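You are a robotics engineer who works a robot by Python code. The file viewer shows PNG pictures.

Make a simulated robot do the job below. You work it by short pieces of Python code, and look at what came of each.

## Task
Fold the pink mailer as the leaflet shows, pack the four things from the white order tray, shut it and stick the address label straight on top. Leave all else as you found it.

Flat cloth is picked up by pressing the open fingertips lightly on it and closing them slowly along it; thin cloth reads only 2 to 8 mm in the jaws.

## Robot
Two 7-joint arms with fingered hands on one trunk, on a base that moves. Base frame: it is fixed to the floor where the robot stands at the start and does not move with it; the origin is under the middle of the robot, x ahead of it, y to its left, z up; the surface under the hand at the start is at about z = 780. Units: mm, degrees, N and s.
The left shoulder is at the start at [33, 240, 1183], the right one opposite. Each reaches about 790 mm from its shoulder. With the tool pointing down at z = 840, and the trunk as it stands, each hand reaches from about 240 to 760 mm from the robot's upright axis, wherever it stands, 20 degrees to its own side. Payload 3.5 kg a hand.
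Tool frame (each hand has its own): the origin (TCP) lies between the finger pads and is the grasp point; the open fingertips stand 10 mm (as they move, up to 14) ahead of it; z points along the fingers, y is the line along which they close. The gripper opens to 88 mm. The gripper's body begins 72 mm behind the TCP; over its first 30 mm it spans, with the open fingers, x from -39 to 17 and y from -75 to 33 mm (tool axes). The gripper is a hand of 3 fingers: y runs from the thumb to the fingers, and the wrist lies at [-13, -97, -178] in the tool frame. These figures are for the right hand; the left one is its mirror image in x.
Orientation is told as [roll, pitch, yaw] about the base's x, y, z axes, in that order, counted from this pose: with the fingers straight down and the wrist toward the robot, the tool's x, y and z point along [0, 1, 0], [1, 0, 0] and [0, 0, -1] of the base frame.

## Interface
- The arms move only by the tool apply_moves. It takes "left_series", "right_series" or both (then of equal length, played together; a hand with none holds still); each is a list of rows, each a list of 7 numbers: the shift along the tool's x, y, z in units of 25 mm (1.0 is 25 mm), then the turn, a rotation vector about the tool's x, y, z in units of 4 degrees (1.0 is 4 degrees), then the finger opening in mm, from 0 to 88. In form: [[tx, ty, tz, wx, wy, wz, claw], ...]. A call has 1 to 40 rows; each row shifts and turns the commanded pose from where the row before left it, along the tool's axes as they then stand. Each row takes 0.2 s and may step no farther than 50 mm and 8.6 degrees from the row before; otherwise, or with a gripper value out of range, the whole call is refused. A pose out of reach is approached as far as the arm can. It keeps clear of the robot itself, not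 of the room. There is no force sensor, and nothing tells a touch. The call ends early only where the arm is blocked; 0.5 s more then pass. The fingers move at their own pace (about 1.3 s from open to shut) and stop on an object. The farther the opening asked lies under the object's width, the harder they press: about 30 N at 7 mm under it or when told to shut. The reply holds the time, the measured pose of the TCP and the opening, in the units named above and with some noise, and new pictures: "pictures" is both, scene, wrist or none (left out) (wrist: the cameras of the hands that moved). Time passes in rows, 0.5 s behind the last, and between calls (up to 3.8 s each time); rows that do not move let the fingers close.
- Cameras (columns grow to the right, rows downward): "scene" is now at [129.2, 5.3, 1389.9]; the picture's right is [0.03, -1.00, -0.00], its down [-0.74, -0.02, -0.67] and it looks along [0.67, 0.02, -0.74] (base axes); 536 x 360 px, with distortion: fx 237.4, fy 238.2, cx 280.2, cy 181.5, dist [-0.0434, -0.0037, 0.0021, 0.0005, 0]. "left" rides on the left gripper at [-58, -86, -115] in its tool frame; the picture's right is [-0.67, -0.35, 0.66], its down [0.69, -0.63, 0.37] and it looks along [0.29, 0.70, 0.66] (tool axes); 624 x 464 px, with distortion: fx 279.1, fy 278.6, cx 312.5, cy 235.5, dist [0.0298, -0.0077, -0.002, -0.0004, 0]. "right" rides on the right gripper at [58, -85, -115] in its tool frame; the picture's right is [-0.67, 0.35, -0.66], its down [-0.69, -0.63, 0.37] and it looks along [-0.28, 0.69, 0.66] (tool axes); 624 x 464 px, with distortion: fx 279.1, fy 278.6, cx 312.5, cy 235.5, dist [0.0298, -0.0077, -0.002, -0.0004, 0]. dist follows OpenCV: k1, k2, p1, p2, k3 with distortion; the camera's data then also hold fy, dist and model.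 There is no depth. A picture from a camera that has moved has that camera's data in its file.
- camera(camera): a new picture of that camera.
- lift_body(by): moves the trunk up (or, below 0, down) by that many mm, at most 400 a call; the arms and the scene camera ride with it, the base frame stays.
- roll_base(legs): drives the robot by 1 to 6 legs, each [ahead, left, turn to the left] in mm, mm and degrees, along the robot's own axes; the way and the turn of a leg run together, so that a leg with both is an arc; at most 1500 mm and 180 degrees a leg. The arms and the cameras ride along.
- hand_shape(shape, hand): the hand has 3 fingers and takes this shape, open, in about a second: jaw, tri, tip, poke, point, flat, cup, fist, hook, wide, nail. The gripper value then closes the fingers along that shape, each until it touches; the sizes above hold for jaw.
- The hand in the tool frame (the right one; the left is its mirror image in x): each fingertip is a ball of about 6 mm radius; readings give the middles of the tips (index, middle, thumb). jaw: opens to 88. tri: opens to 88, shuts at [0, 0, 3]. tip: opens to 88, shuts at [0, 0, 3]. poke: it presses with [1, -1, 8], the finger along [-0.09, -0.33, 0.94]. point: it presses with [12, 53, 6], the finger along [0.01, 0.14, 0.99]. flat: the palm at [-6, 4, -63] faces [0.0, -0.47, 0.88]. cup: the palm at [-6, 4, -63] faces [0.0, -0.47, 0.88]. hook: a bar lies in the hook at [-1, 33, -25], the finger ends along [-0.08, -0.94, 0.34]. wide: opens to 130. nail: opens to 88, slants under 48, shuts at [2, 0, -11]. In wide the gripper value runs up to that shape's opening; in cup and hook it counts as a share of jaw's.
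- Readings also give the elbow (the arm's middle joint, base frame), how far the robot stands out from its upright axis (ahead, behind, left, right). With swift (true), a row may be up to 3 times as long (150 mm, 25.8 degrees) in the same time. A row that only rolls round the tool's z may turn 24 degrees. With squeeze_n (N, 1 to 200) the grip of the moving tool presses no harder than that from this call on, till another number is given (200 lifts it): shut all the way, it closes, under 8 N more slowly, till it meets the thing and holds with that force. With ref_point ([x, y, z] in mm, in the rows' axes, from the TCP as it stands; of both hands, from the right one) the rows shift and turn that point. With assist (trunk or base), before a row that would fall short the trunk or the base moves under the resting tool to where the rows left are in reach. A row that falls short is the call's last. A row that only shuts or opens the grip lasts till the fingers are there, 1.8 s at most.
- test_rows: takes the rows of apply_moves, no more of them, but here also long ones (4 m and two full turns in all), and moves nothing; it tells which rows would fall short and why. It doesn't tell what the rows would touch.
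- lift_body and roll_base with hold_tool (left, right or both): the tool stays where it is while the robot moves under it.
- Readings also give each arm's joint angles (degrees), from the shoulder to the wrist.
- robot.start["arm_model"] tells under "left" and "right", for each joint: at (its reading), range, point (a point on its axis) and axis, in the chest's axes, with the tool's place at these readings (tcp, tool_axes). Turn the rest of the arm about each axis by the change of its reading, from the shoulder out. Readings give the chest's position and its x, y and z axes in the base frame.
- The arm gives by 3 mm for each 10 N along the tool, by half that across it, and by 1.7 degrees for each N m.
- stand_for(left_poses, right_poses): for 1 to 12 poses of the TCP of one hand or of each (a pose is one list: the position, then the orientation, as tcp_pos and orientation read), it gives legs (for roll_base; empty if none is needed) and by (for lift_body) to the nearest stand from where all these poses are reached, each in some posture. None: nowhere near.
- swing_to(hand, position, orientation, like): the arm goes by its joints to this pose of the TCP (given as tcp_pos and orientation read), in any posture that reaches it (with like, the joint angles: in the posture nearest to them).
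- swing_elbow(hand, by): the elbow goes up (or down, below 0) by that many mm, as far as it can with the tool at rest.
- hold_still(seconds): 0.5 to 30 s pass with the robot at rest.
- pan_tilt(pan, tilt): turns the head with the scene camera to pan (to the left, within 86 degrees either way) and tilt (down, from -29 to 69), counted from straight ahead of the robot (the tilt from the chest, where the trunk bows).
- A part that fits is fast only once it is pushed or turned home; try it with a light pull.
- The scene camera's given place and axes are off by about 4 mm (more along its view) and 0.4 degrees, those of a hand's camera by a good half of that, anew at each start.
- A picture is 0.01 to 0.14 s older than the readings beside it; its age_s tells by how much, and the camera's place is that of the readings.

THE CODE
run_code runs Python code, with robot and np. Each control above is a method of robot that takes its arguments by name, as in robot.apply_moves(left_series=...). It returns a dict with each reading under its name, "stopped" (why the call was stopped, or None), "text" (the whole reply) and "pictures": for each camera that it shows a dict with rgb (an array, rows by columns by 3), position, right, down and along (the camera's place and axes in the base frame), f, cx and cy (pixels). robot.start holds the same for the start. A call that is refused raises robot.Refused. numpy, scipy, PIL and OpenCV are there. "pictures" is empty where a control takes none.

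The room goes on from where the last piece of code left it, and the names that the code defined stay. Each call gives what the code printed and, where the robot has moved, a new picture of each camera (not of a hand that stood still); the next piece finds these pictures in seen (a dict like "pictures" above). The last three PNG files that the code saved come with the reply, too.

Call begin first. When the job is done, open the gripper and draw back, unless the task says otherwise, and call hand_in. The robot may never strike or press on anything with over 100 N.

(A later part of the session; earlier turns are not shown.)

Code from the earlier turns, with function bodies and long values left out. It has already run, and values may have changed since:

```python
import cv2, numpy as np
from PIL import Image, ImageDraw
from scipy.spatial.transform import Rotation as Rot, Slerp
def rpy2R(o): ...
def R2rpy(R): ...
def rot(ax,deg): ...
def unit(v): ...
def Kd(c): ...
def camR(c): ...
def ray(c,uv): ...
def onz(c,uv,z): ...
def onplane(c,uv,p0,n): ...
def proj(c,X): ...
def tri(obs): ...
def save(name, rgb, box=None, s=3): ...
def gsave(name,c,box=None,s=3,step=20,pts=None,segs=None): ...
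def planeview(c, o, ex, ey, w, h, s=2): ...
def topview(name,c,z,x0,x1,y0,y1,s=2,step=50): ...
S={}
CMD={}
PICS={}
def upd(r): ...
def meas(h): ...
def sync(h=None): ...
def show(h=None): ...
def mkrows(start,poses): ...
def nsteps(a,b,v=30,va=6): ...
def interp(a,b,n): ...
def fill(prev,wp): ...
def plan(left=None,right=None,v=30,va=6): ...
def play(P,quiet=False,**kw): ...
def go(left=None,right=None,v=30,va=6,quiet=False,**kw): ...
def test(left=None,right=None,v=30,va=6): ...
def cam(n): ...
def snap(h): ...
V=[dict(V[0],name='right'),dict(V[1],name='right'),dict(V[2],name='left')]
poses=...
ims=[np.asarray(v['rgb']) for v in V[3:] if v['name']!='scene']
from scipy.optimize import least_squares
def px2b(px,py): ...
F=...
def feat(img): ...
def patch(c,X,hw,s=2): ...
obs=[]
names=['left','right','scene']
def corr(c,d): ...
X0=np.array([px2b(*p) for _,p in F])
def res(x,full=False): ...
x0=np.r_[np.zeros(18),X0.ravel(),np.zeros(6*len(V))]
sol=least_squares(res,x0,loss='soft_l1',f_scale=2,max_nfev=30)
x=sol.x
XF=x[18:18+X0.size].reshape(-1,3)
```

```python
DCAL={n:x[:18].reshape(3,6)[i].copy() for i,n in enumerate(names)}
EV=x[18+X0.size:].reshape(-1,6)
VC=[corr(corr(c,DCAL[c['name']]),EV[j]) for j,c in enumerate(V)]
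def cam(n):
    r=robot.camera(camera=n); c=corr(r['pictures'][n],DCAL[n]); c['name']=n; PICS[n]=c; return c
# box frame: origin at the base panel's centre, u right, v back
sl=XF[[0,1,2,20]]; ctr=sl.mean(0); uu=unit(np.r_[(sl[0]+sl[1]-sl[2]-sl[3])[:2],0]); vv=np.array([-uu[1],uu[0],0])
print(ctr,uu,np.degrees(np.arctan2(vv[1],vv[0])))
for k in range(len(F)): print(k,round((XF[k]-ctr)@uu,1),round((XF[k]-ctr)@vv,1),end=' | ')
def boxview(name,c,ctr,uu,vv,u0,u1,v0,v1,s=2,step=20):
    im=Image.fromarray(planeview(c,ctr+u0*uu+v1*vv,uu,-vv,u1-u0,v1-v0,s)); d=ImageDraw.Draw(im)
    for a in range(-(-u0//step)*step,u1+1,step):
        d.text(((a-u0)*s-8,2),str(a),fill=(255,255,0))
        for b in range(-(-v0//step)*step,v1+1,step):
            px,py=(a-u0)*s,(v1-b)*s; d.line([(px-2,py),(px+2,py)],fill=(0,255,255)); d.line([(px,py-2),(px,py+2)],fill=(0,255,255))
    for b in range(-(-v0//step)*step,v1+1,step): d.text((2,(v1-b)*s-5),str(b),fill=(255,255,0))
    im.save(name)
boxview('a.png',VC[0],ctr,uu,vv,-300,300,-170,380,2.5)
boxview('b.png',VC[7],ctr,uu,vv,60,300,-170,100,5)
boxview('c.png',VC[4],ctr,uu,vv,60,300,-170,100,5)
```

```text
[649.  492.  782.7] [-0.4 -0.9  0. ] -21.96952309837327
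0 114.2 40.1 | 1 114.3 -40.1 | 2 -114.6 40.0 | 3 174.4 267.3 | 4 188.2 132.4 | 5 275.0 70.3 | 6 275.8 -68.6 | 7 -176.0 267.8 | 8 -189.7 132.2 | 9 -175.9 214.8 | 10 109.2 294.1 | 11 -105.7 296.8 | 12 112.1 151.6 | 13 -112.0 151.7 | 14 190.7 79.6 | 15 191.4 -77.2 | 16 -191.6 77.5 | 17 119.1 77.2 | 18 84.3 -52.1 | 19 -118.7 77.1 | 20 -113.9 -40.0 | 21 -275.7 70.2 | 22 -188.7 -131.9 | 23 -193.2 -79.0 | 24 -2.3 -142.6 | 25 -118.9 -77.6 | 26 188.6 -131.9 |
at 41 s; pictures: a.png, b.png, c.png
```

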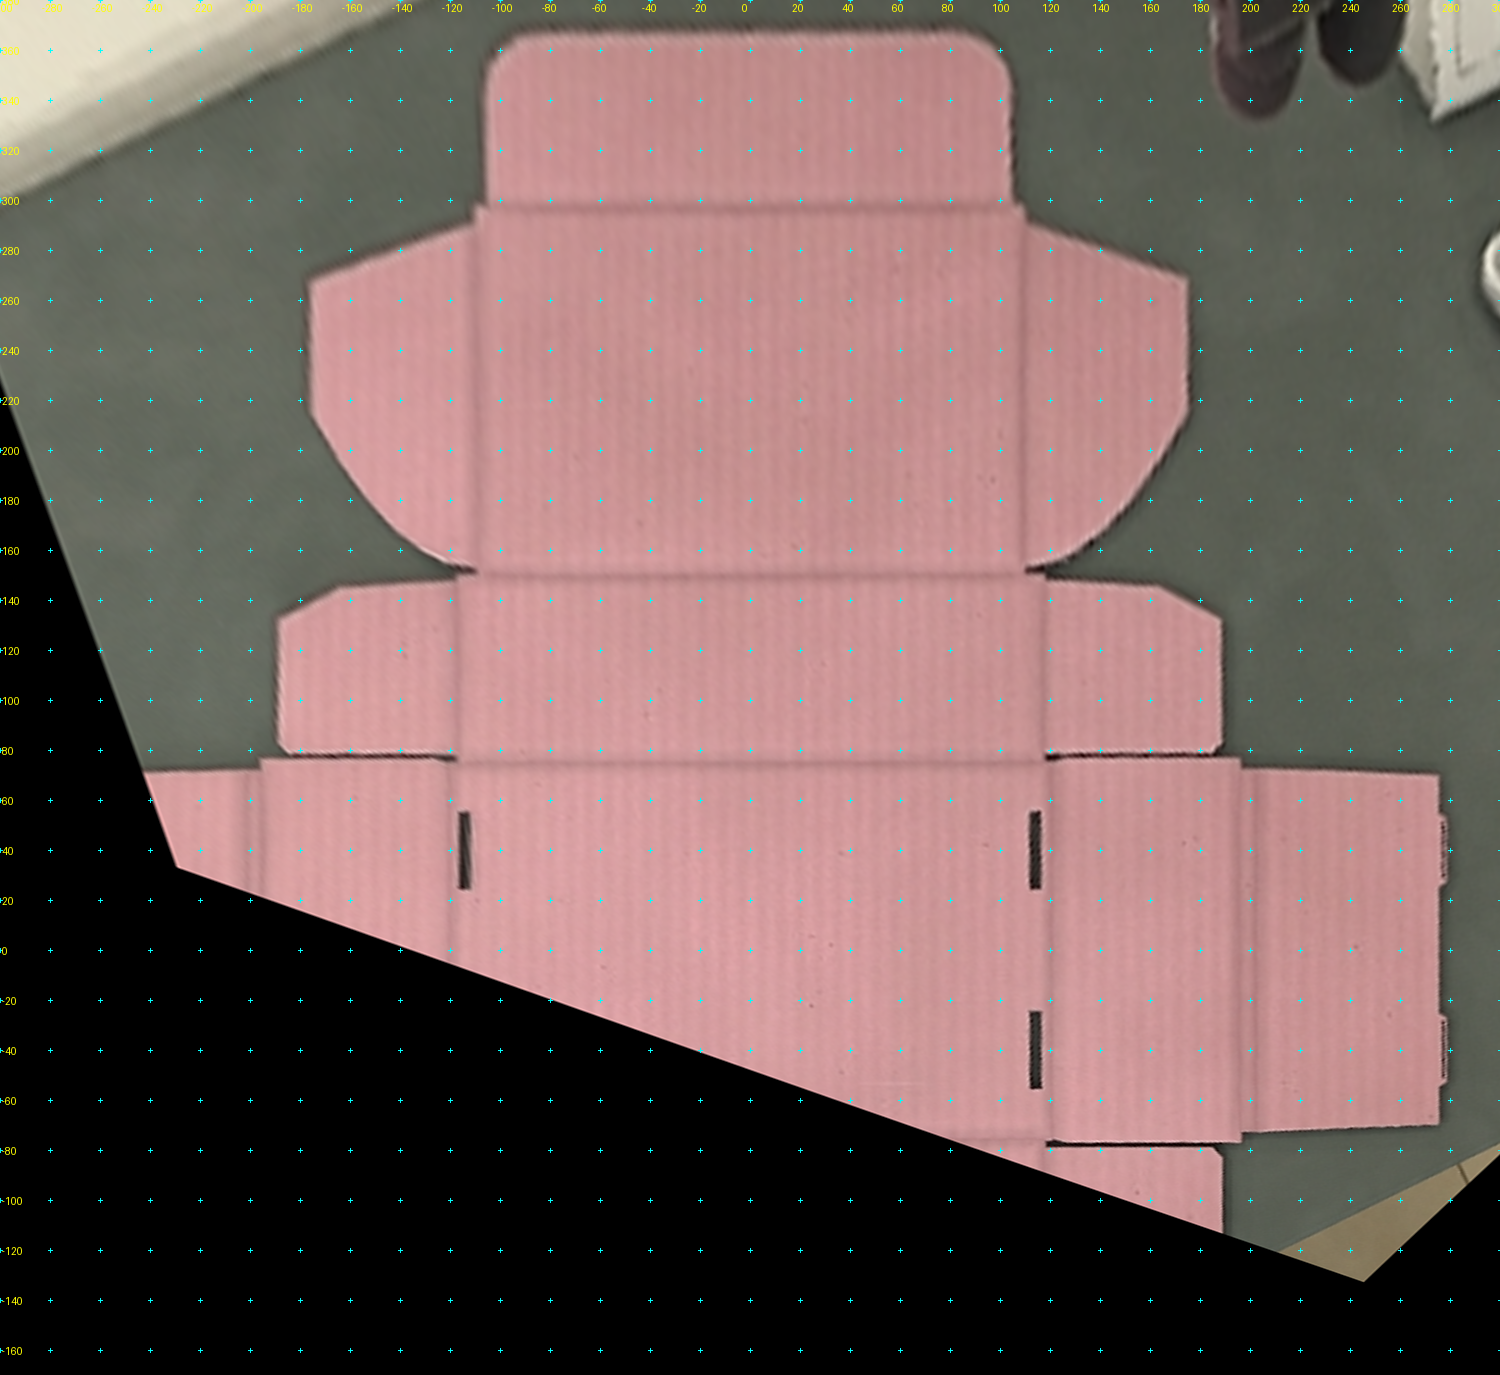

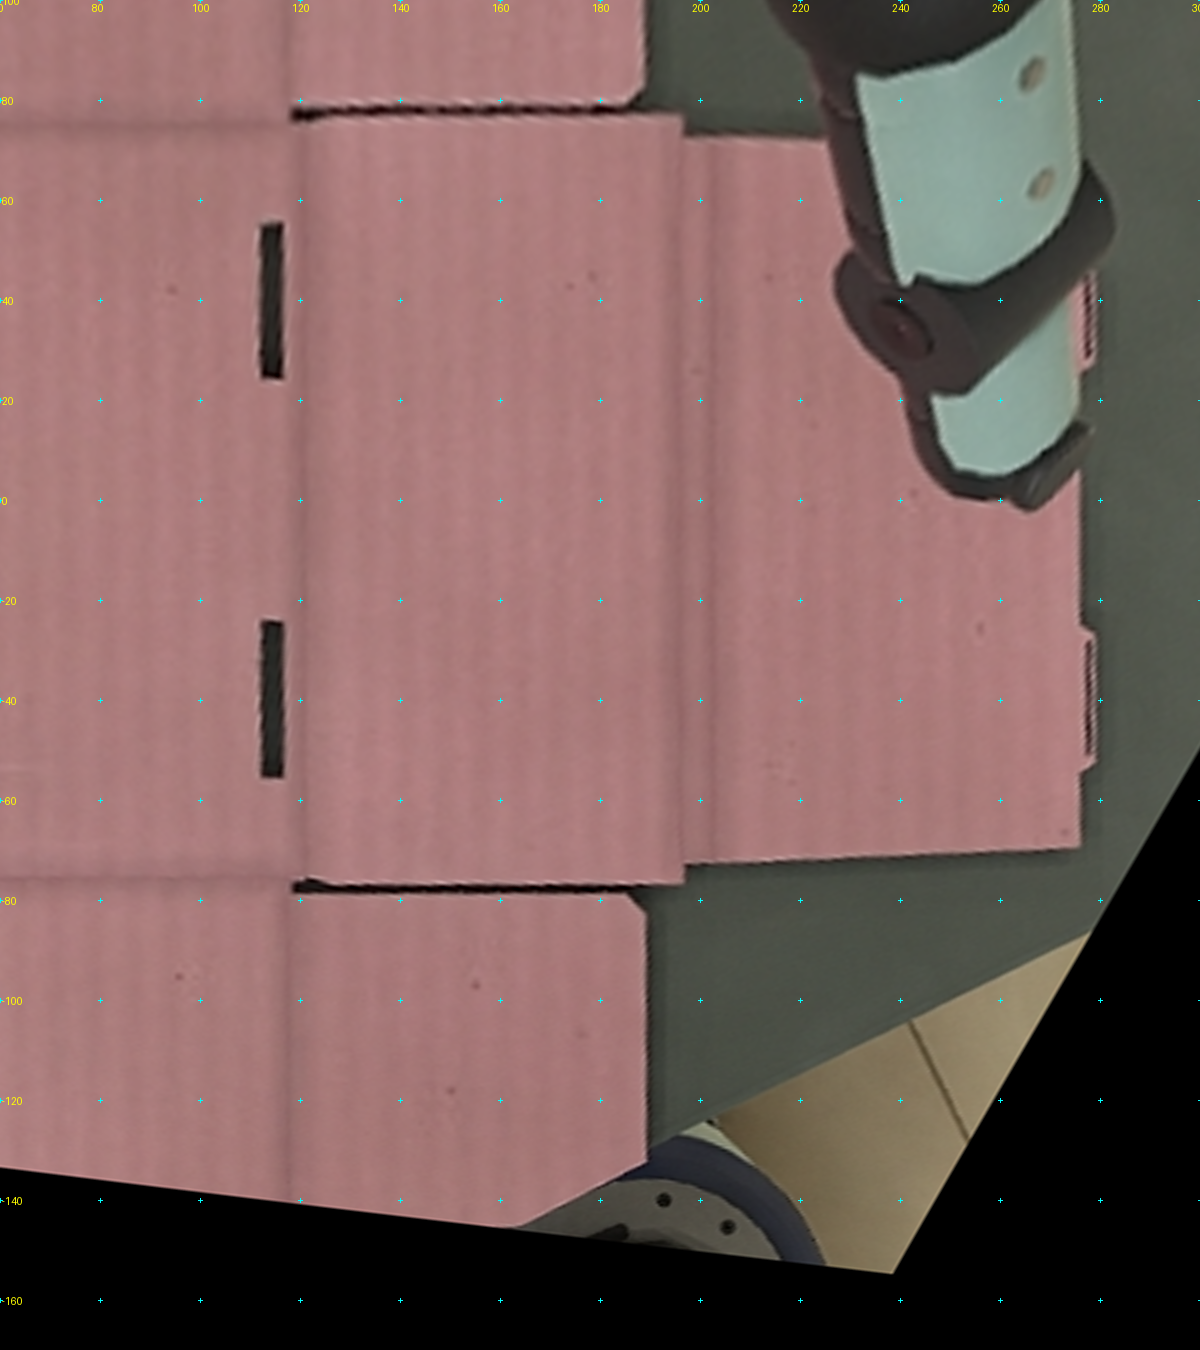

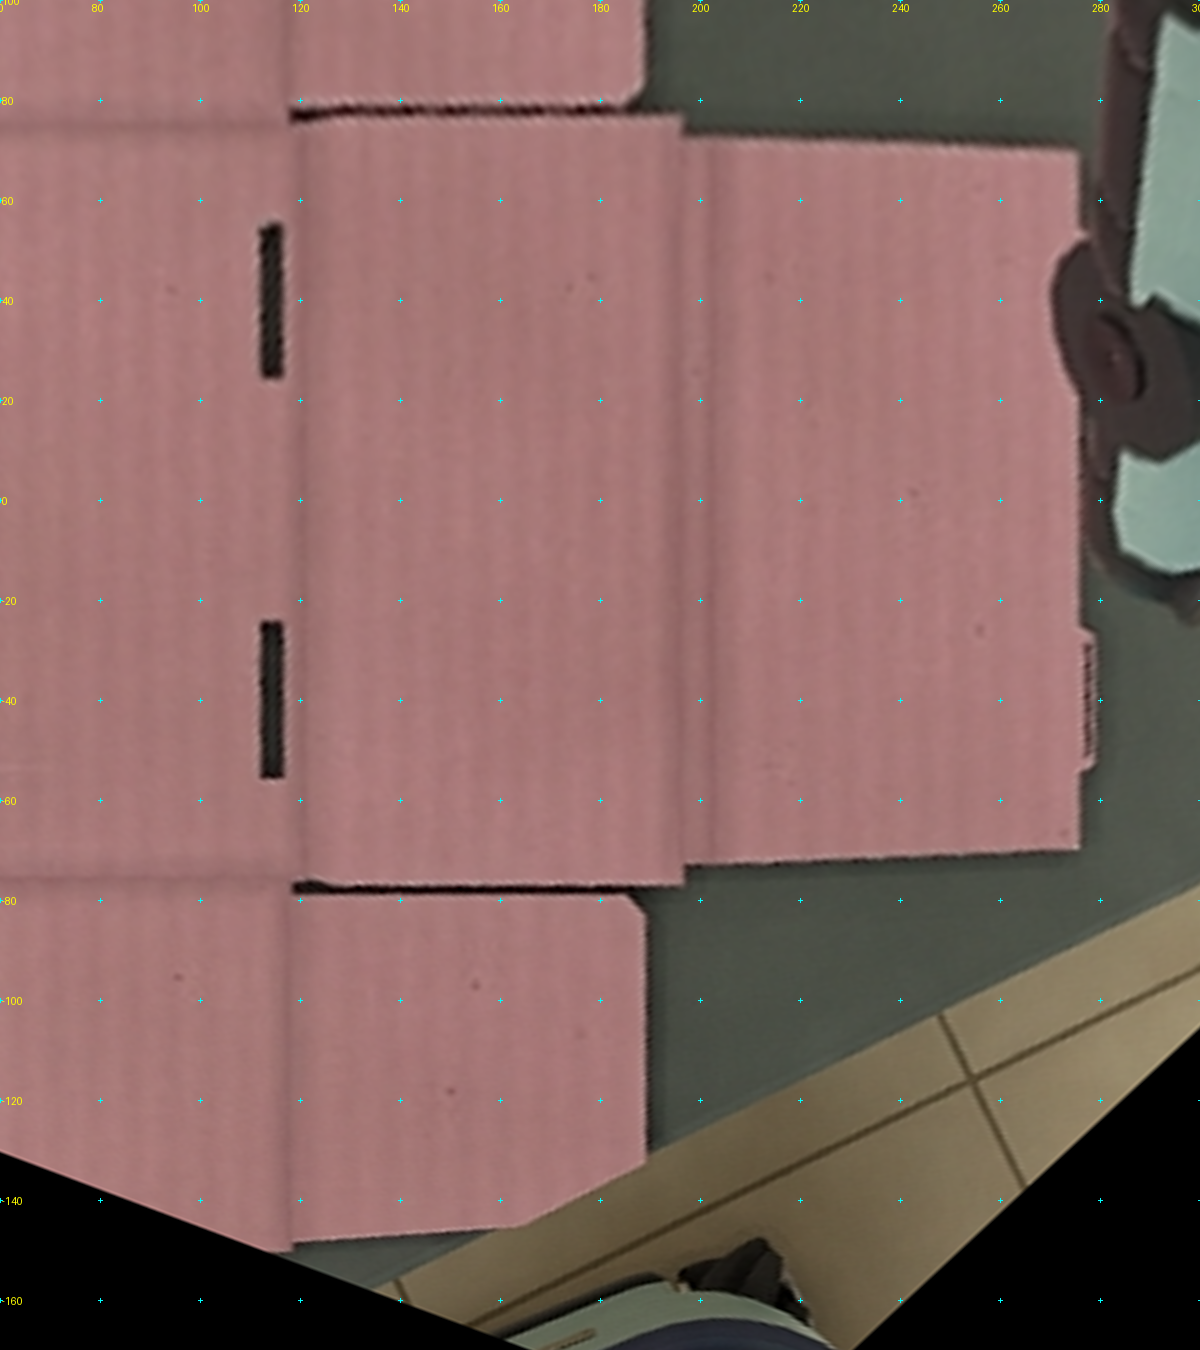

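```python
CAMT={'right':(np.array([58,-85,-115.]),np.array([[-0.67,0.35,-0.66],[-0.69,-0.63,0.37],[-0.28,0.69,0.66]])),
      'left':(np.array([-58,-86,-115.]),np.array([[-0.67,-0.35,0.66],[0.69,-0.63,0.37],[0.29,0.70,0.66]]))}
def fakecam(h,p,R):
    if np.array(R).shape==(3,): R=rpy2R(R)
    o,M=CAMT[h]; c=dict(f=279.1,fy=278.6,cx=312.5,cy=235.5,dist=np.array([0.0298,-0.0077,-0.002,-0.0004,0]),position=np.array(p)+R@o)
    c['right'],c['down'],c['along']=(R@M.T).T; return c
pl=np.array([560,600,1010.]); Rl=rpy2R([0,0,-10])
for pr,o in (([600,380,1000],[45,0,30]),([600,380,1000],[50,-10,40]),([620,380,1000],[40,-20,40])):
    c=fakecam('right',pr,o); print(o,c['position'],c['along'],proj(c,[pl+Rl@np.array(t) for t in ([0,0,0],[0,50,0],[0,-50,0],[13,-97,-178])]).ravel())
test(right=[([600,380,1000],[45,0,30])])
```

```text
[45, 0, 30] [ 546.5  302.6 1122.3] [ 0.5  0.6 -0.7] [ 113.7  152.8  173.1  141.4   44.2  165.9 -398.5 -245.2]
[50, -10, 40] [ 552.8  274.1 1101.8] [ 0.4  0.8 -0.5] [172.2 173.9 221.4 168.3 117.9 180.  -60.8 -73.3]
[40, -20, 40] [ 544.9  278.5 1088.7] [ 0.5  0.7 -0.4] [ 138.6  160.2  194.9  166.1   72.3  153.3  -63.  -156. ]
every row is in reach
right fingertips at the last pose, as now bent (base frame): [[641.0, 407.0, 1002.0], [646.0, 400.0, 991.0], [557.0, 354.0, 999.0]]
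at 41 s; pictures: scene
```

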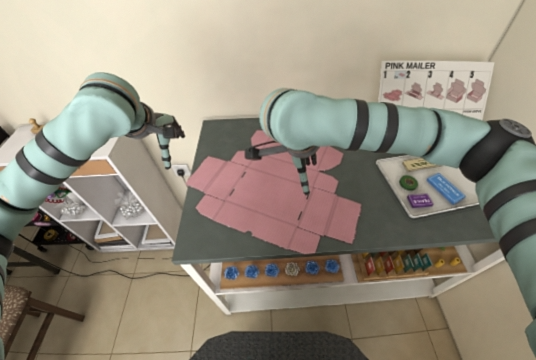

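```python
go(right=[([570,340,1000],[10,0,15]),([590,390,1010],[55,-10,45])])
go(left=[([600,570,960],[0,0,0])])
def shape(h,s):
    r=upd(robot.hand_shape(shape=s,hand=h)); return r
def grip(left=None,right=None,**kw):
    P={}
    if left is not None: P['left']=[[CMD['left'][0],CMD['left'][1],left]]
    if right is not None: P['right']=[[CMD['right'][0],CMD['right'][1],right]]
    return play(P,quiet=True,**kw)
def toolside(c,h,x=0):
    p,R=meas(h); return planeview(c,p+R@np.array([x,-150,-170]),R[:,1],R[:,2],270,200,1.6)
tiles=[]; 
def rec(lbl):
    c=cam('right'); im=Image.fromarray(toolside(c,'left')); d=ImageDraw.Draw(im); d.text((5,5),lbl,fill=(255,0,0))
    for a in range(-140,121,20):
        for b in range(-160,31,20):
            px,py=(a+150)*1.6,(b+170)*1.6; d.ellipse([px-1,py-1,px+1,py+1],fill=(255,0,0) if a==0 or b==0 else (0,255,255))
    tiles.append(np.array(im)); print(lbl,S['left_width'],S['left_fingertips'])
rec('jaw88'); grip(left=40); rec('jaw40'); grip(left=0); rec('jaw0')
for s,ws in (('nail',(88,30,0)),('poke',(0,)),('point',(0,)),('flat',(88,)),('hook',(88,)),('wide',(130,)),('tip',(0,))):
    shape('left',s)
    for w in ws:
        grip(left=w); rec(s+str(w))
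shape('left','jaw'); CMD['left'][2]=88
Image.fromarray(np.vstack([np.hstack(tiles[i:i+4]) for i in (0,4,8)])).save('a.png')
```

```text
right p [ 589.6  389.1 1009.1] rpy [ 55.3 -10.6  45.1] w 87.8 err [-0.4 -0.9 -0.9] dang 0.7 q [ 47  29 -15  79 129 -92  24] elb [ 357  113 1004]
left p [601.8 569.  960.5] rpy [0.4 0.  0.3] w 87.5 err [ 1.8 -1.   0.5] dang 0.5 q [  56   37  -42  110   70 -116   99] elb [ 376  825 1046]
jaw88 87.5 [[-5.3, 49.5, 1.3], [9.1, 50.5, 2.3], [-0.2, -50.0, 1.3]]
jaw40 37.1 [[-4.8, 24.7, 5.1], [9.3, 25.4, 3.1], [0.2, -25.8, 2.8]]
jaw0 0.1 [[-7.3, -1.3, 2.3], [9.5, 2.0, 2.2], [0.3, 1.3, 0.6]]
nail88 76.1 [[0.4, 49.1, 2.5], [7.6, -3.8, -39.3], [0.1, -50.5, 1.2]]
nail30 29.3 [[-0.3, 20.5, -10.1], [8.3, -3.2, -40.1], [-0.9, -20.6, -12.5]]
nail0 0.1 [[-3.0, 3.0, -9.6], [7.9, -3.4, -38.6], [-2.4, -6.1, -10.9]]
poke0 0.1 [[-1.4, 1.2, 2.6], [8.1, -3.2, -40.7], [-4.6, -2.1, -35.3]]
point0 80.5 [[-11.1, 53.8, 0.1], [8.1, -6.1, -47.9], [-15.0, 26.3, -22.6]]
flat88 80.5 [[-9.7, 80.5, -20.7], [8.2, 89.6, -15.7], [-33.8, 47.2, -39.1]]
hook88 40.2 [[-6.8, 28.3, -14.3], [7.5, 31.3, -7.8], [-40.4, 40.3, -34.6]]
wide130 129.8 [[-4.3, 71.1, -13.0], [8.8, 70.7, -10.9], [-0.4, -71.3, -13.2]]
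tip0 43.4 [[0.7, 43.5, 3.9], [8.3, -3.1, -39.8], [-0.4, -9.2, 2.7]]
at 75 s; pictures: scene, right, left, a.png
```

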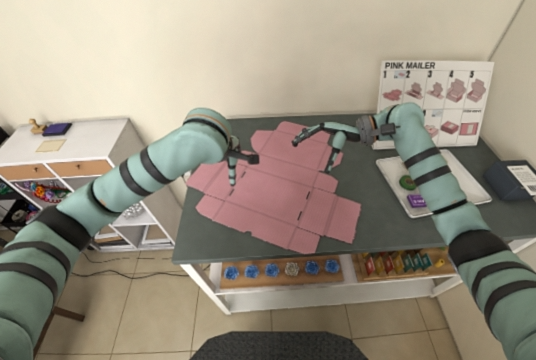

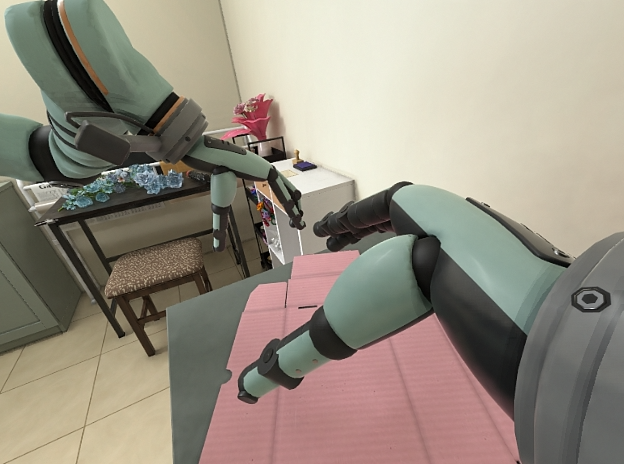

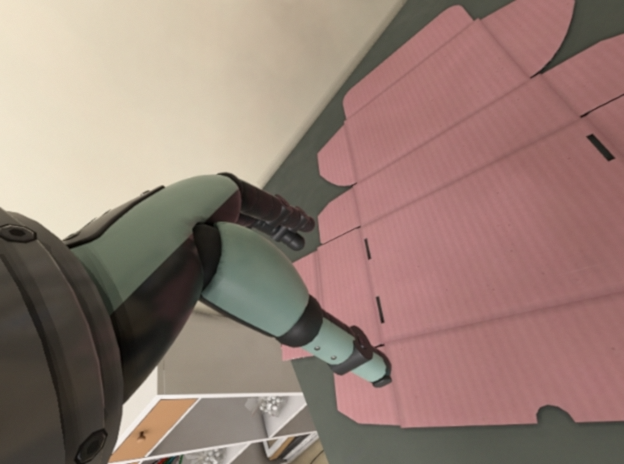

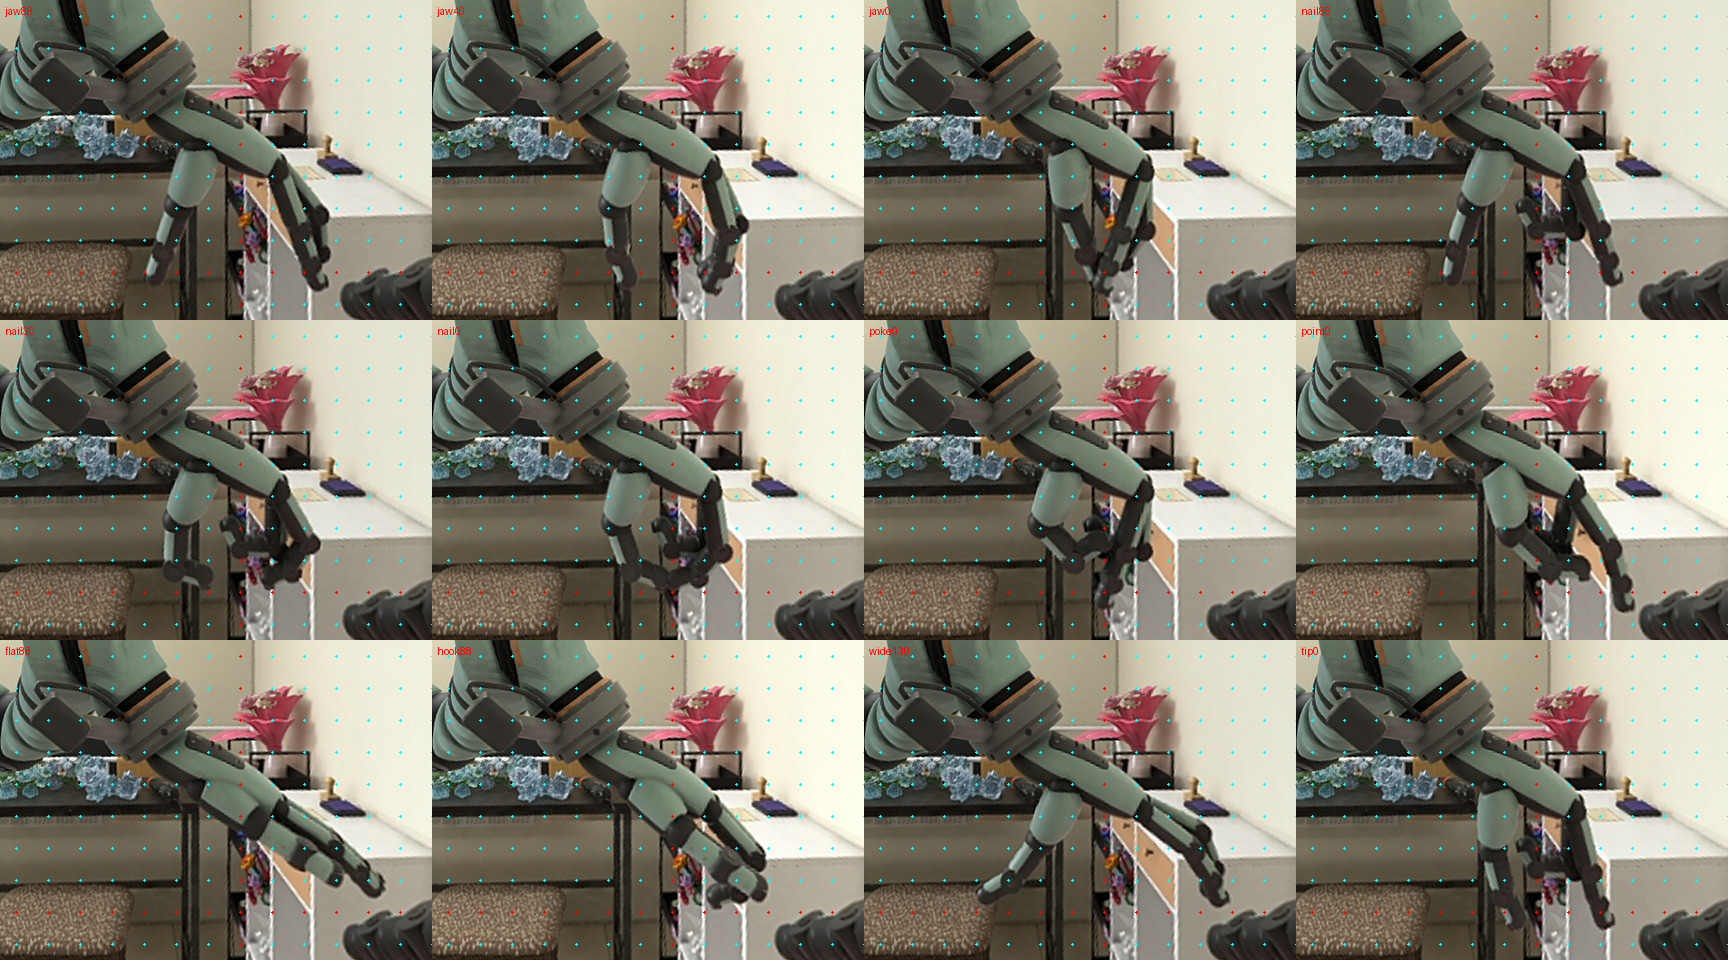

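```python
model = r'''
ZT=780.5; ZB=781.7
class Box:
    def __init__(s,x,y,yaw,**a):
        s.x,s.y,s.yaw=x,y,yaw; s.z=ZB
        s.a=dict(F=0,B=0,eFL=0,eFR=0,eBL=0,eBR=0,SL=0,SR=0,TL=0,TR=0,IL=0,IR=0,lid=0,dL=0,dR=0,tuck=0); s.a.update(a)
    def copy(s,**a):
        b=Box(s.x,s.y,s.yaw,**s.a); b.z=s.z; b.a.update(a); return b
    @property
    def M(s):  # columns u,v,up
        c,n=np.cos(np.radians(s.yaw)),np.sin(np.radians(s.yaw)); return np.array([[n,-c,0],[c,n,0],[0,0,1.]]).T
    def P(s,*p): return np.array([s.x,s.y,s.z])+np.array(p[0] if len(p)==1 else p,float)@s.M.T
    def inv(s,X): return (np.array(X,float)-np.array([s.x,s.y,s.z]))@s.M
    def O(s,roll,pitch,yaw): return rot([0,0,1],s.yaw)@rpy2R([roll,pitch,yaw])
    def T(s):
        def H(pt,ax,deg):
            R=rot(ax,deg); T=np.eye(4); T[:3,:3]=R; T[:3,3]=np.array(pt)-R@np.array(pt); return T
        a=s.a; W=np.eye(4); W[:3,:3]=s.M; W[:3,3]=[s.x,s.y,s.z]; T={'base':W}
        T['F']=W@H([0,-75.5,0],[-1,0,0],a['F']); T['B']=W@H([0,75.5,0],[1,0,0],a['B'])
        T['lid']=T['B']@H([0,150.5,0],[1,0,0],a['lid']); T['tuck']=T['lid']@H([0,297.5,0],[1,0,0],a['tuck'])
        for n,g in (('L',-1),('R',1)):
            ax=[0,-g,0]
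            T['eF'+n]=T['F']@H([118*g,0,0],ax,a['eF'+n]); T['eB'+n]=T['B']@H([118*g,0,0],ax,a['eB'+n])
            T['S'+n]=W@H([120.5*g,0,0],ax,a['S'+n]); T['T'+n]=T['S'+n]@H([196.5*g,0,0],ax,a['T'+n]); T['I'+n]=T['T'+n]@H([202.5*g,0,0],ax,a['I'+n])
            T['d'+n]=T['lid']@H([109.5*g,0,0],ax,a['d'+n])
        return T
    def pt(s,n,u,v,w=0): return (s.T()[n]@np.array([u,v,w,1.]))[:3]
    def polys(s):
        T=s.T(); return {n:(np.c_[np.array(p,float),np.zeros(len(p)),np.ones(len(p))]@T[n].T)[:,:3] for n,p in POLY.items()}
    def segs(s,only=None):
        out=[]; Q=s.polys()
        for n,p in Q.items():
            if only is None or n in only: out+=[(p[i],p[(i+1)%len(p)]) for i in range(len(p))]
        for g in(-1,1):
            for k in(-1,1): out.append((s.P(114.3*g,25*k,0),s.P(114.3*g,55*k,0)))
        return out
POLY={'base':[(-120.5,-75.5),(120.5,-75.5),(120.5,75.5),(-120.5,75.5)],
 'F':[(-118,-75.5),(118,-75.5),(118,-150.5),(12,-150.5),(8,-142),(0,-139),(-8,-142),(-12,-150.5),(-118,-150.5)],
 'B':[(-118,75.5),(118,75.5),(118,150.5),(-118,150.5)],
 'lid':[(-109.5,150.5),(109.5,150.5),(109.5,297.5),(-109.5,297.5)],
 'tuck':[(-105,297.5),(105,297.5),(105,346),(99,361),(84,367),(-84,367),(-99,361),(-105,346)]}
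for n,g in (('L',-1),('R',1)):
    m=lambda p,k=1:[(a*g,b*k) for a,b in p]
    e=[(118,78.5),(185,78.5),(189,82),(189,132),(164,145.5),(118,148.5)]
    POLY['eB'+n]=m(e); POLY['eF'+n]=m(e,-1)
    POLY['S'+n]=m([(120.5,-77),(196.5,-77),(196.5,77),(120.5,77)])
    POLY['T'+n]=m([(196.5,-72.7),(202.5,-72.5),(202.5,72.5),(196.5,72.7)])
    POLY['I'+n]=m([(202.5,-72.5),(276,-70),(276,70),(202.5,72.5)])
    POLY['d'+n]=m([(109.5,153),(126,157),(143,169),(160,190),(176,215),(176,268),(109.5,291)])
def caps(h,p,R,shape='jaw',w=88):
    # capsules (a,b,r) of the hand, base frame; figures for the right hand
    C=[((-13,-97,-178),(-10,-70,-146),47,'wrist'),((-10,-62,-140),(-8,-56,-133),40,'flange'),((58,-92,-120),(62,-100,-128),21,'cam'),((20,-70,-130),(50,-85,-122),12,'cam'),
       ((6,-35,-105),(6,22,-65),12,'palm'),((-10,-35,-105),(-10,22,-65),12,'palm')]
    def ch(pts,r,n): return [(pts[i],pts[i+1],r[i],n) for i in range(len(pts)-1)]
    def mix(a,b,c,w): 
        a,b,c=map(np.array,(a,b,c)); return (a+(b-a)*w/40 if w<40 else b+(c-b)*(w-40)/48)
    curlM=[(-9,25,-62),(-9,23,-25),(-8,0,-26),(-8,-4,-41)]
    if shape in('jaw','wide','tip'):
        f=mix([(25,-62),(21,-24),(10,-8),(4,3)],[(25,-62),(39,-27),(33,-6),(26,4)],[(25,-62),(47,-30),(50,-10),(50,2)],w)
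        t=mix([(-24,-76),(-21,-42),(-10,-14),(-4,2)],[(-24,-76),(-33,-42),(-33,-13),(-26,3)],[(-24,-76),(-37,-40),(-49,-14),(-50,1)],w)
        C+=ch([(5,a,b) for a,b in f],[7.5,7,6],'index')+ch([(0,a,b) for a,b in t],[13,8,6.5],'thumb')
        C+=ch([(-9,a,b) for a,b in f] if shape!='tip' else curlM,[7.5,7,6],'mid')
    elif shape=='point':
        C+=ch([(7,25,-62),(9,46,-29),(10,52,-10),(11,54,0)],[7.5,7,6],'index')+ch(curlM,[7.5,7,6],'mid')+ch([(3,-24,-76),(10,-15,-42),(14,8,-19),(15,26,-22)],[13,8,6.5],'thumb')
    elif shape=='poke':
        C+=ch([(6,25,-62),(4,18,-24),(2,6,-8),(1,1,2.5)],[7.5,7,6],'index')+ch(curlM,[7.5,7,6],'mid')+ch([(2,-24,-76),(4,-38,-42),(5,-18,-20),(5,-2,-35)],[13,8,6.5],'thumb')
    elif shape=='flat':
        C+=ch([(7,25,-62),(8,55,-42),(9,71,-30),(10,81,-21)],[7.5,7,6],'index')+ch([(-9,25,-62),(-9,58,-39),(-8,78,-26),(-8,90,-16)],[7.5,7,6],'mid')+ch([(8,-20,-80),(24,8,-58),(31,33,-46),(34,47,-39)],[13,8,6.5],'thumb')
    m=np.array([1,1,1.]) if h=='right' else np.array([-1,1,1.])
    return [(p+R@(np.array(a)*m),p+R@(np.array(b)*m),r,n) for a,b,r,n in C]
def capts(C):
    X=[];r=[];N=[]
    for a,b,rr,n in C:
        k=max(2,int(np.linalg.norm(b-a)/3)+1); X.append(np.linspace(a,b,k)); r+=[rr]*k; N+=[n]*k
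    return np.vstack(X),np.array(r),N
def polydist(X,T,poly):
    q=(X-T[:3,3])@T[:3,:3]; P=np.array(poly,float); A=P; Bq=np.roll(P,-1,0); D=Bq-A
    t=np.clip(((q[:,None,:2]-A)*D).sum(-1)/(D*D).sum(-1),0,1); e=np.linalg.norm(q[:,None,:2]-(A+t[...,None]*D),axis=-1).min(1)
    cr=((A[:,1]>q[:,None,1])!=(Bq[:,1]>q[:,None,1]))&(q[:,None,0]<A[:,0]+(q[:,None,1]-A[:,1])*D[:,0]/np.where(D[:,1]==0,1e-9,D[:,1]))
    e[cr.sum(1)%2==1]=0; return np.hypot(e,q[:,2])
def tabledist(X):
    q=(X-TAB0)@TABM  # u right from the left edge, v back from the front edge, z
    d=np.c_[np.maximum(-q[:,0],0),np.maximum(-q[:,1],0),np.maximum(q[:,2],0)]
    return np.linalg.norm(d,axis=1)
def clear(h,p,R,shape,w,box,thr=12,other=None):
    X,r,N=capts(caps(h,np.array(p),R,shape,w)); out={}
    if box is not None:
        T=box.T()
        for n,poly in POLY.items():
            d=polydist(X,T[n],poly)-r-0.8; i=d.argmin()
            if d[i]<thr: out[n]=(N[i],round(float(d[i]),1))
    d=tabledist(X)-r; i=d.argmin()
    if d[i]<thr: out['table']=(N[i],round(float(d[i]),1))
    if other is not None:
        Y,s,M=capts(caps(*other)); d=np.linalg.norm(X[:,None]-Y,axis=-1)-r[:,None]-s; i,j=np.unravel_index(d.argmin(),d.shape)
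        if d[i,j]<thr+25: out['hand']=(N[i],M[j],round(float(d[i,j]),1))
    return out
def tips(h):
    p,R=meas(h); return p+np.array(S[h+'_fingertips'])@R.T
'''
open('model.py','w').write(model); exec(model)
B=Box(ctr[0],ctr[1],-21.97)
# table edges from calibrated views
c=VC[15]; print(c['name'])
gsave('a.png',VC[12],None,2,segs=B.segs())
c=cam('right'); gsave('b.png',c,None,2,segs=B.segs()+[(a,b) for a,b,r,n in caps('left',*meas('left'))])
topview('c.png',VC[12],780.5,400,1060,400,820,2)
```

```text
left
at 75 s; pictures: a.png, b.png, c.png
```

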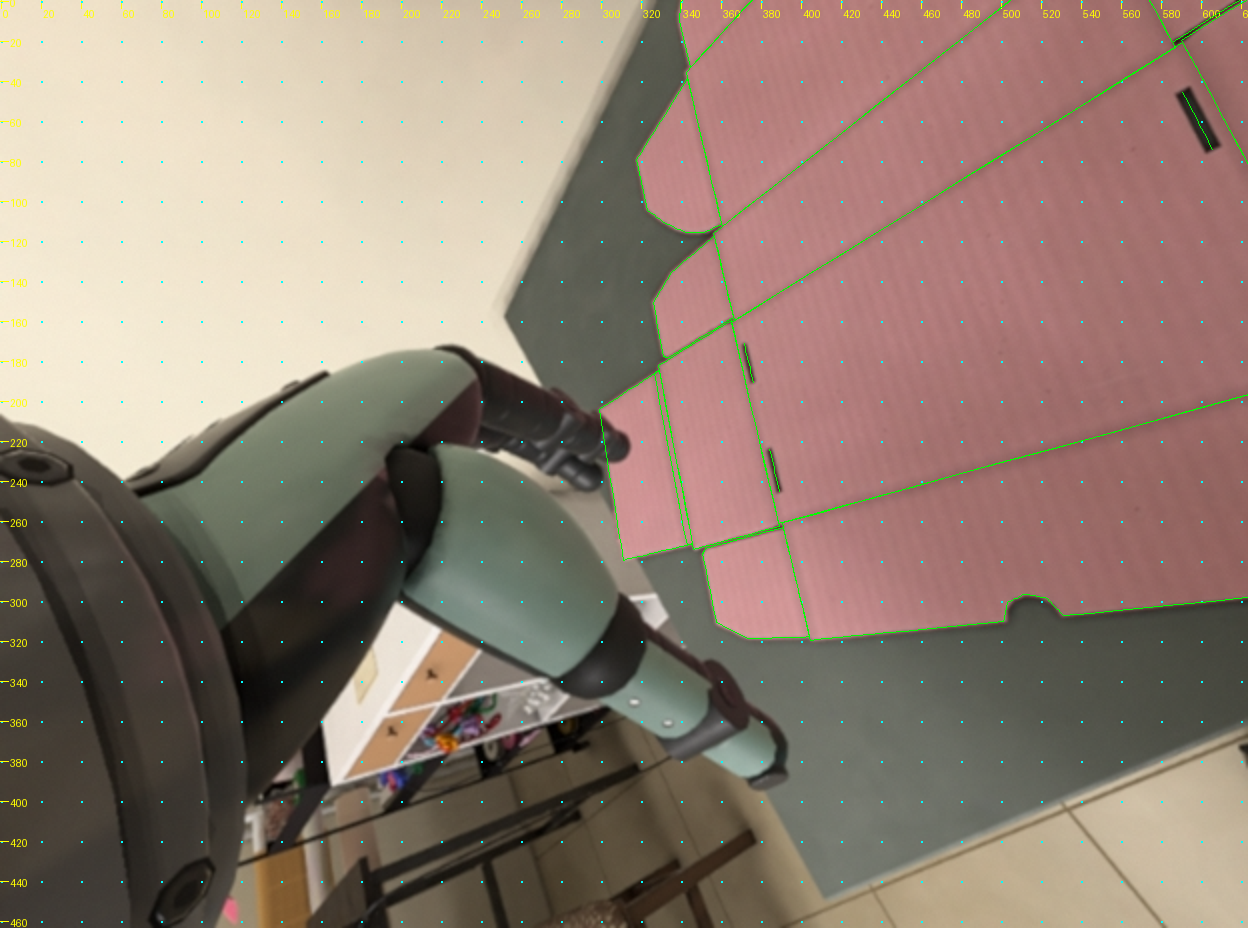

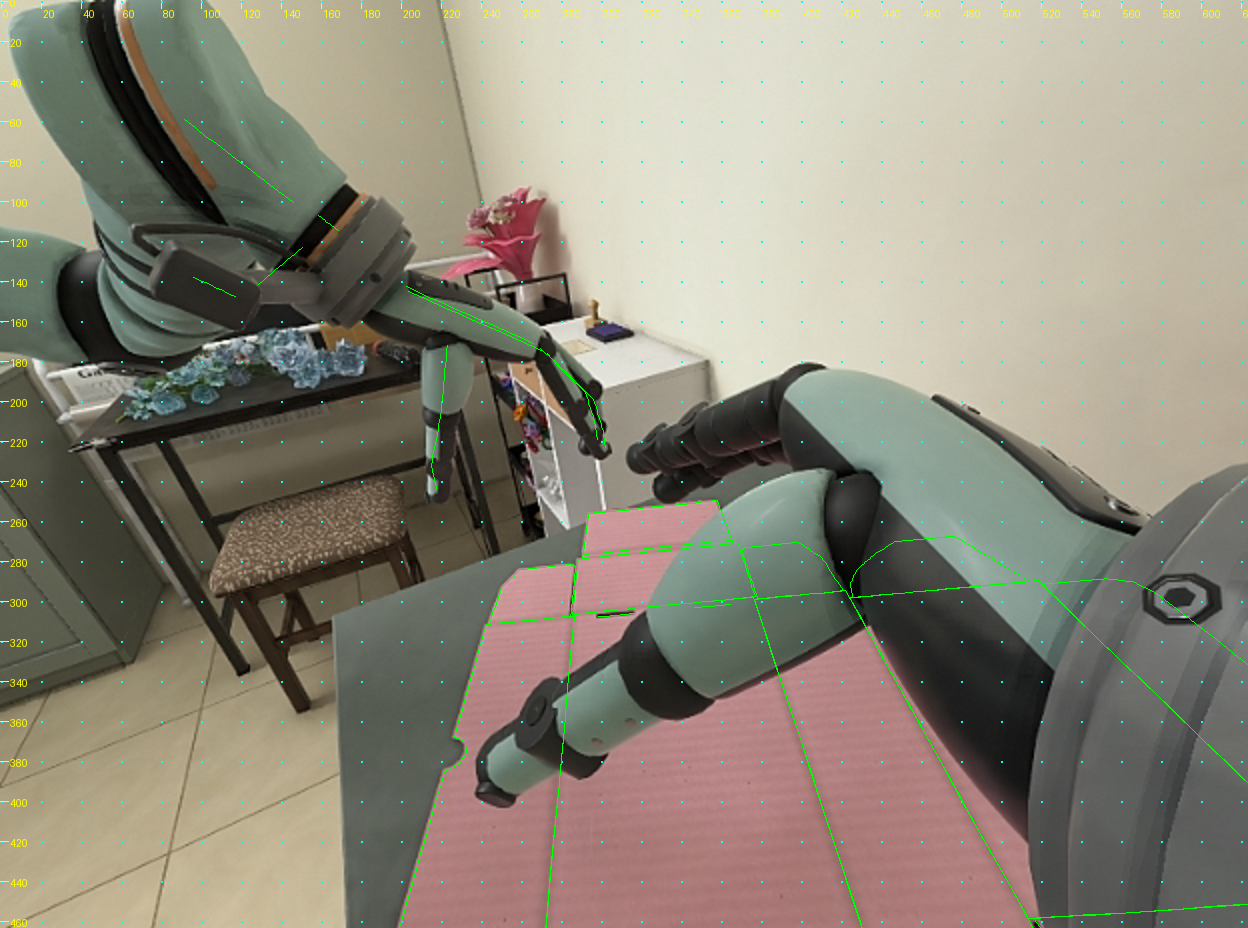

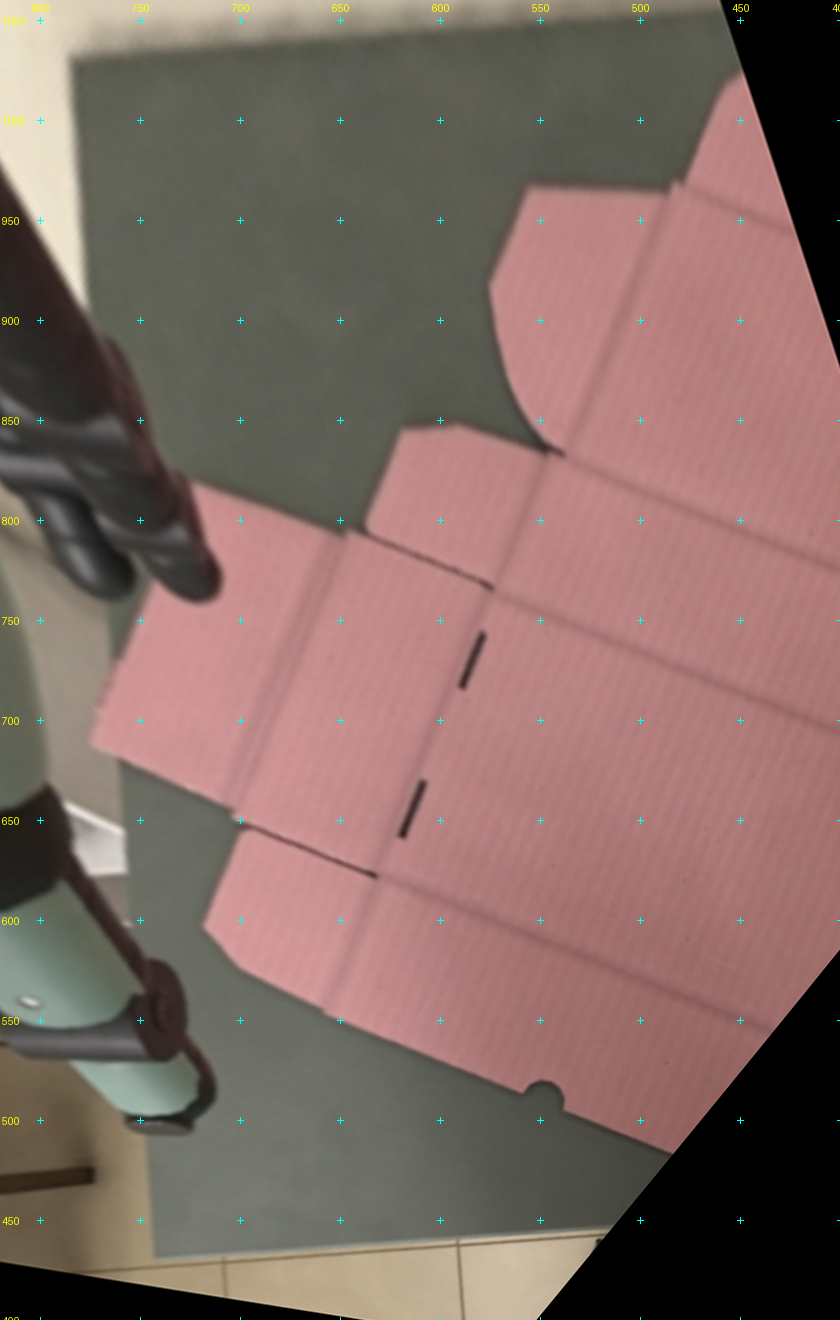

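```python
TYAW=3.96; TAB0=np.array([431.5,743,ZT]); TABM=Box(0,0,TYAW).M
def tab(u,v,z=0): return TAB0+TABM@np.array([u,v,z],float)
def up(p,dz): return np.array(p,float)+[0,0,dz]
pL=B.P(-95,0,0); pR=B.P(95,0,0); RL=B.O(0,0,-10); RR=B.O(0,0,25)
print(clear('left',up(pL,10),RL,'jaw',60,B,other=('right',up(pR,10),RR,'jaw',60)))
go(left=[(up(pL,150),RL,60)],right=[([590,370,980],[20,0,20],60),(up(pR,150),RR,60)])
sync()
go(left=[(up(pL,20),RL)],right=[(up(pR,20),RR)],v=20)
sync()
print(S['left_fingertips'],S['right_fingertips'])
def probe(hs,n,step=1.0):
    for i in range(n):
        go(**{h:[(up(CMD[h][0],-step),)] for h in hs},quiet=True)
        print(' | '.join('%s cmd %.1f meas %.1f tipz %s'%(h,CMD[h][0][2],S[h+'_tcp_pos'][2],tips(h)[:,2]) for h in hs))
go(left=[(up(pL,15),RL)],right=[(up(pR,15),RR)],quiet=True)
probe(['left','right'],7)
```

```text
{'base': ('index', 0.0), 'table': ('index', 2.0)}
left p [682.8 580.1 932.7] rpy [ -0.2   0.1 -31.9] w 61.9 err [-1.8  0.   1. ] dang 0.2 q [ 58  36 -38  83  75 -80  34] elb [ 385  816 1057]
right p [613.5 400.8 928.9] rpy [0.1 0.1 3.2] w 58.6 err [ 0.  -3.1 -2.8] dang 0.2 q [  56   28  -44  101   62 -111   93] elb [ 380  140 1025]
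left p [686.3 581.2 801.7] rpy [  0.4   0.  -32. ] w 61.9 err [1.7 1.1 0. ] dang 0.4 q [ 50  29 -42  69  63 -60  21] elb [ 364  791 1007]
right p [613.9 404.3 803.7] rpy [ 0.  -0.3  2.9] w 58.6 err [0.4 0.4 2. ] dang 0.3 q [ 47  24 -53  89  41 -88  86] elb [351 149 984]
[[-5.5, 34.7, 3.9], [8.4, 36.1, 3.2], [0.2, -36.1, 3.6]] [[5.4, 35.9, 3.5], [-8.4, 36.0, 3.4], [-0.3, -37.2, 2.3]]
left cmd 795.7 meas 795.4 tipz [791.7 792.4 791.6] | right cmd 795.7 meas 796.2 tipz [792.5 792.6 794.1]
left cmd 794.7 meas 795.1 tipz [791.4 792.1 791.3] | right cmd 794.7 meas 794.7 tipz [791.  791.1 792.6]
left cmd 793.7 meas 793.6 tipz [789.9 790.6 789.8] | right cmd 793.7 meas 792.0 tipz [788.3 788.4 789.9]
left cmd 792.7 meas 793.3 tipz [789.7 790.2 790. ] | right cmd 792.7 meas 791.8 tipz [788.2 788.3 789.6]
left cmd 791.7 meas 793.5 tipz [790.5 790.4 791.4] | right cmd 791.7 meas 793.4 tipz [789.9 790.  791.1]
left cmd 790.7 meas 793.8 tipz [792.  790.7 790.3] | right cmd 790.7 meas 793.4 tipz [790.  790.1 791. ]
left cmd 789.7 meas 792.0 tipz [789.5 789.4 789.3] | right cmd 789.7 meas 793.5 tipz [790.2 790.3 791. ]
at 87 s; pictures: scene, right, left
```

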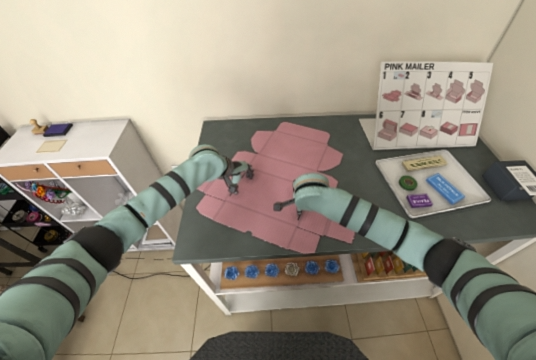

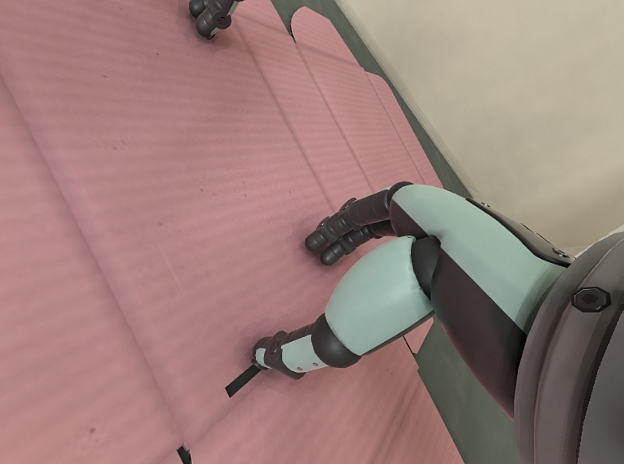

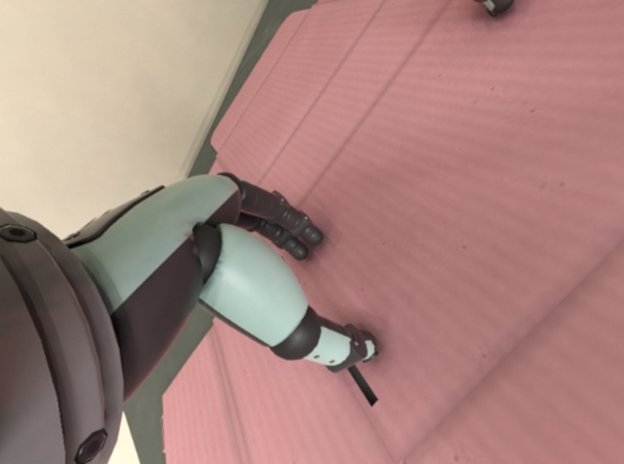

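```python
print(S['left_fingertips'],S['right_fingertips'])
def carry(hs,B0,B1,n,**kw):
    P={h:[] for h in hs}; c0=B0.P(0,0,0); c1=B1.P(0,0,0)
    for t in np.arange(1,n+1)/n:
        Rz=rot([0,0,1],(B1.yaw-B0.yaw)*t)
        for h in hs: P[h].append([c0+(c1-c0)*t+Rz@(CMD[h][0]-c0),Rz@CMD[h][1],CMD[h][2]])
    return play(P,**kw)
t=tab(240,100); B1=Box(t[0],t[1],TYAW)
Bm=Box((B.x*2+B1.x)/3,(B.y*2+B1.y)/3,(B.yaw*2+B1.yaw)/3)
carry(['left','right'],B,Bm,8)
gsave('a.png',cam('scene'),(150,90,400,290),4,segs=Bm.segs())
print(S['left_fingertips'],S['right_fingertips'])
```

```text
[[-5.3, 36.3, 2.8], [9.2, 36.0, 2.9], [-0.3, -36.9, 2.4]] [[5.4, 35.9, 3.5], [-8.4, 36.0, 3.4], [-0.3, -37.2, 2.3]]
left p [637.9 590.  792.5] rpy [ -0.2  -0.4 -23.3] w 56.3 err [ 0.7 -0.6  2.8] dang 0.4 q [ 41  32 -40  85  51 -67  40] elb [322 817 979]
right p [594.4 405.1 791.4] rpy [ 0.  -0.4 11.5] w 59.5 err [ 1.  -0.6  1.7] dang 0.4 q [ 46  28 -55  92  41 -81  78] elb [343 134 983]
[[-5.3, 36.3, 2.8], [9.5, 34.0, 2.8], [0.4, -35.1, 1.9]] [[5.4, 35.9, 3.5], [-8.4, 36.0, 3.4], [0.1, -37.1, 3.2]]
at 89 s; pictures: scene, right, left, a.png
```

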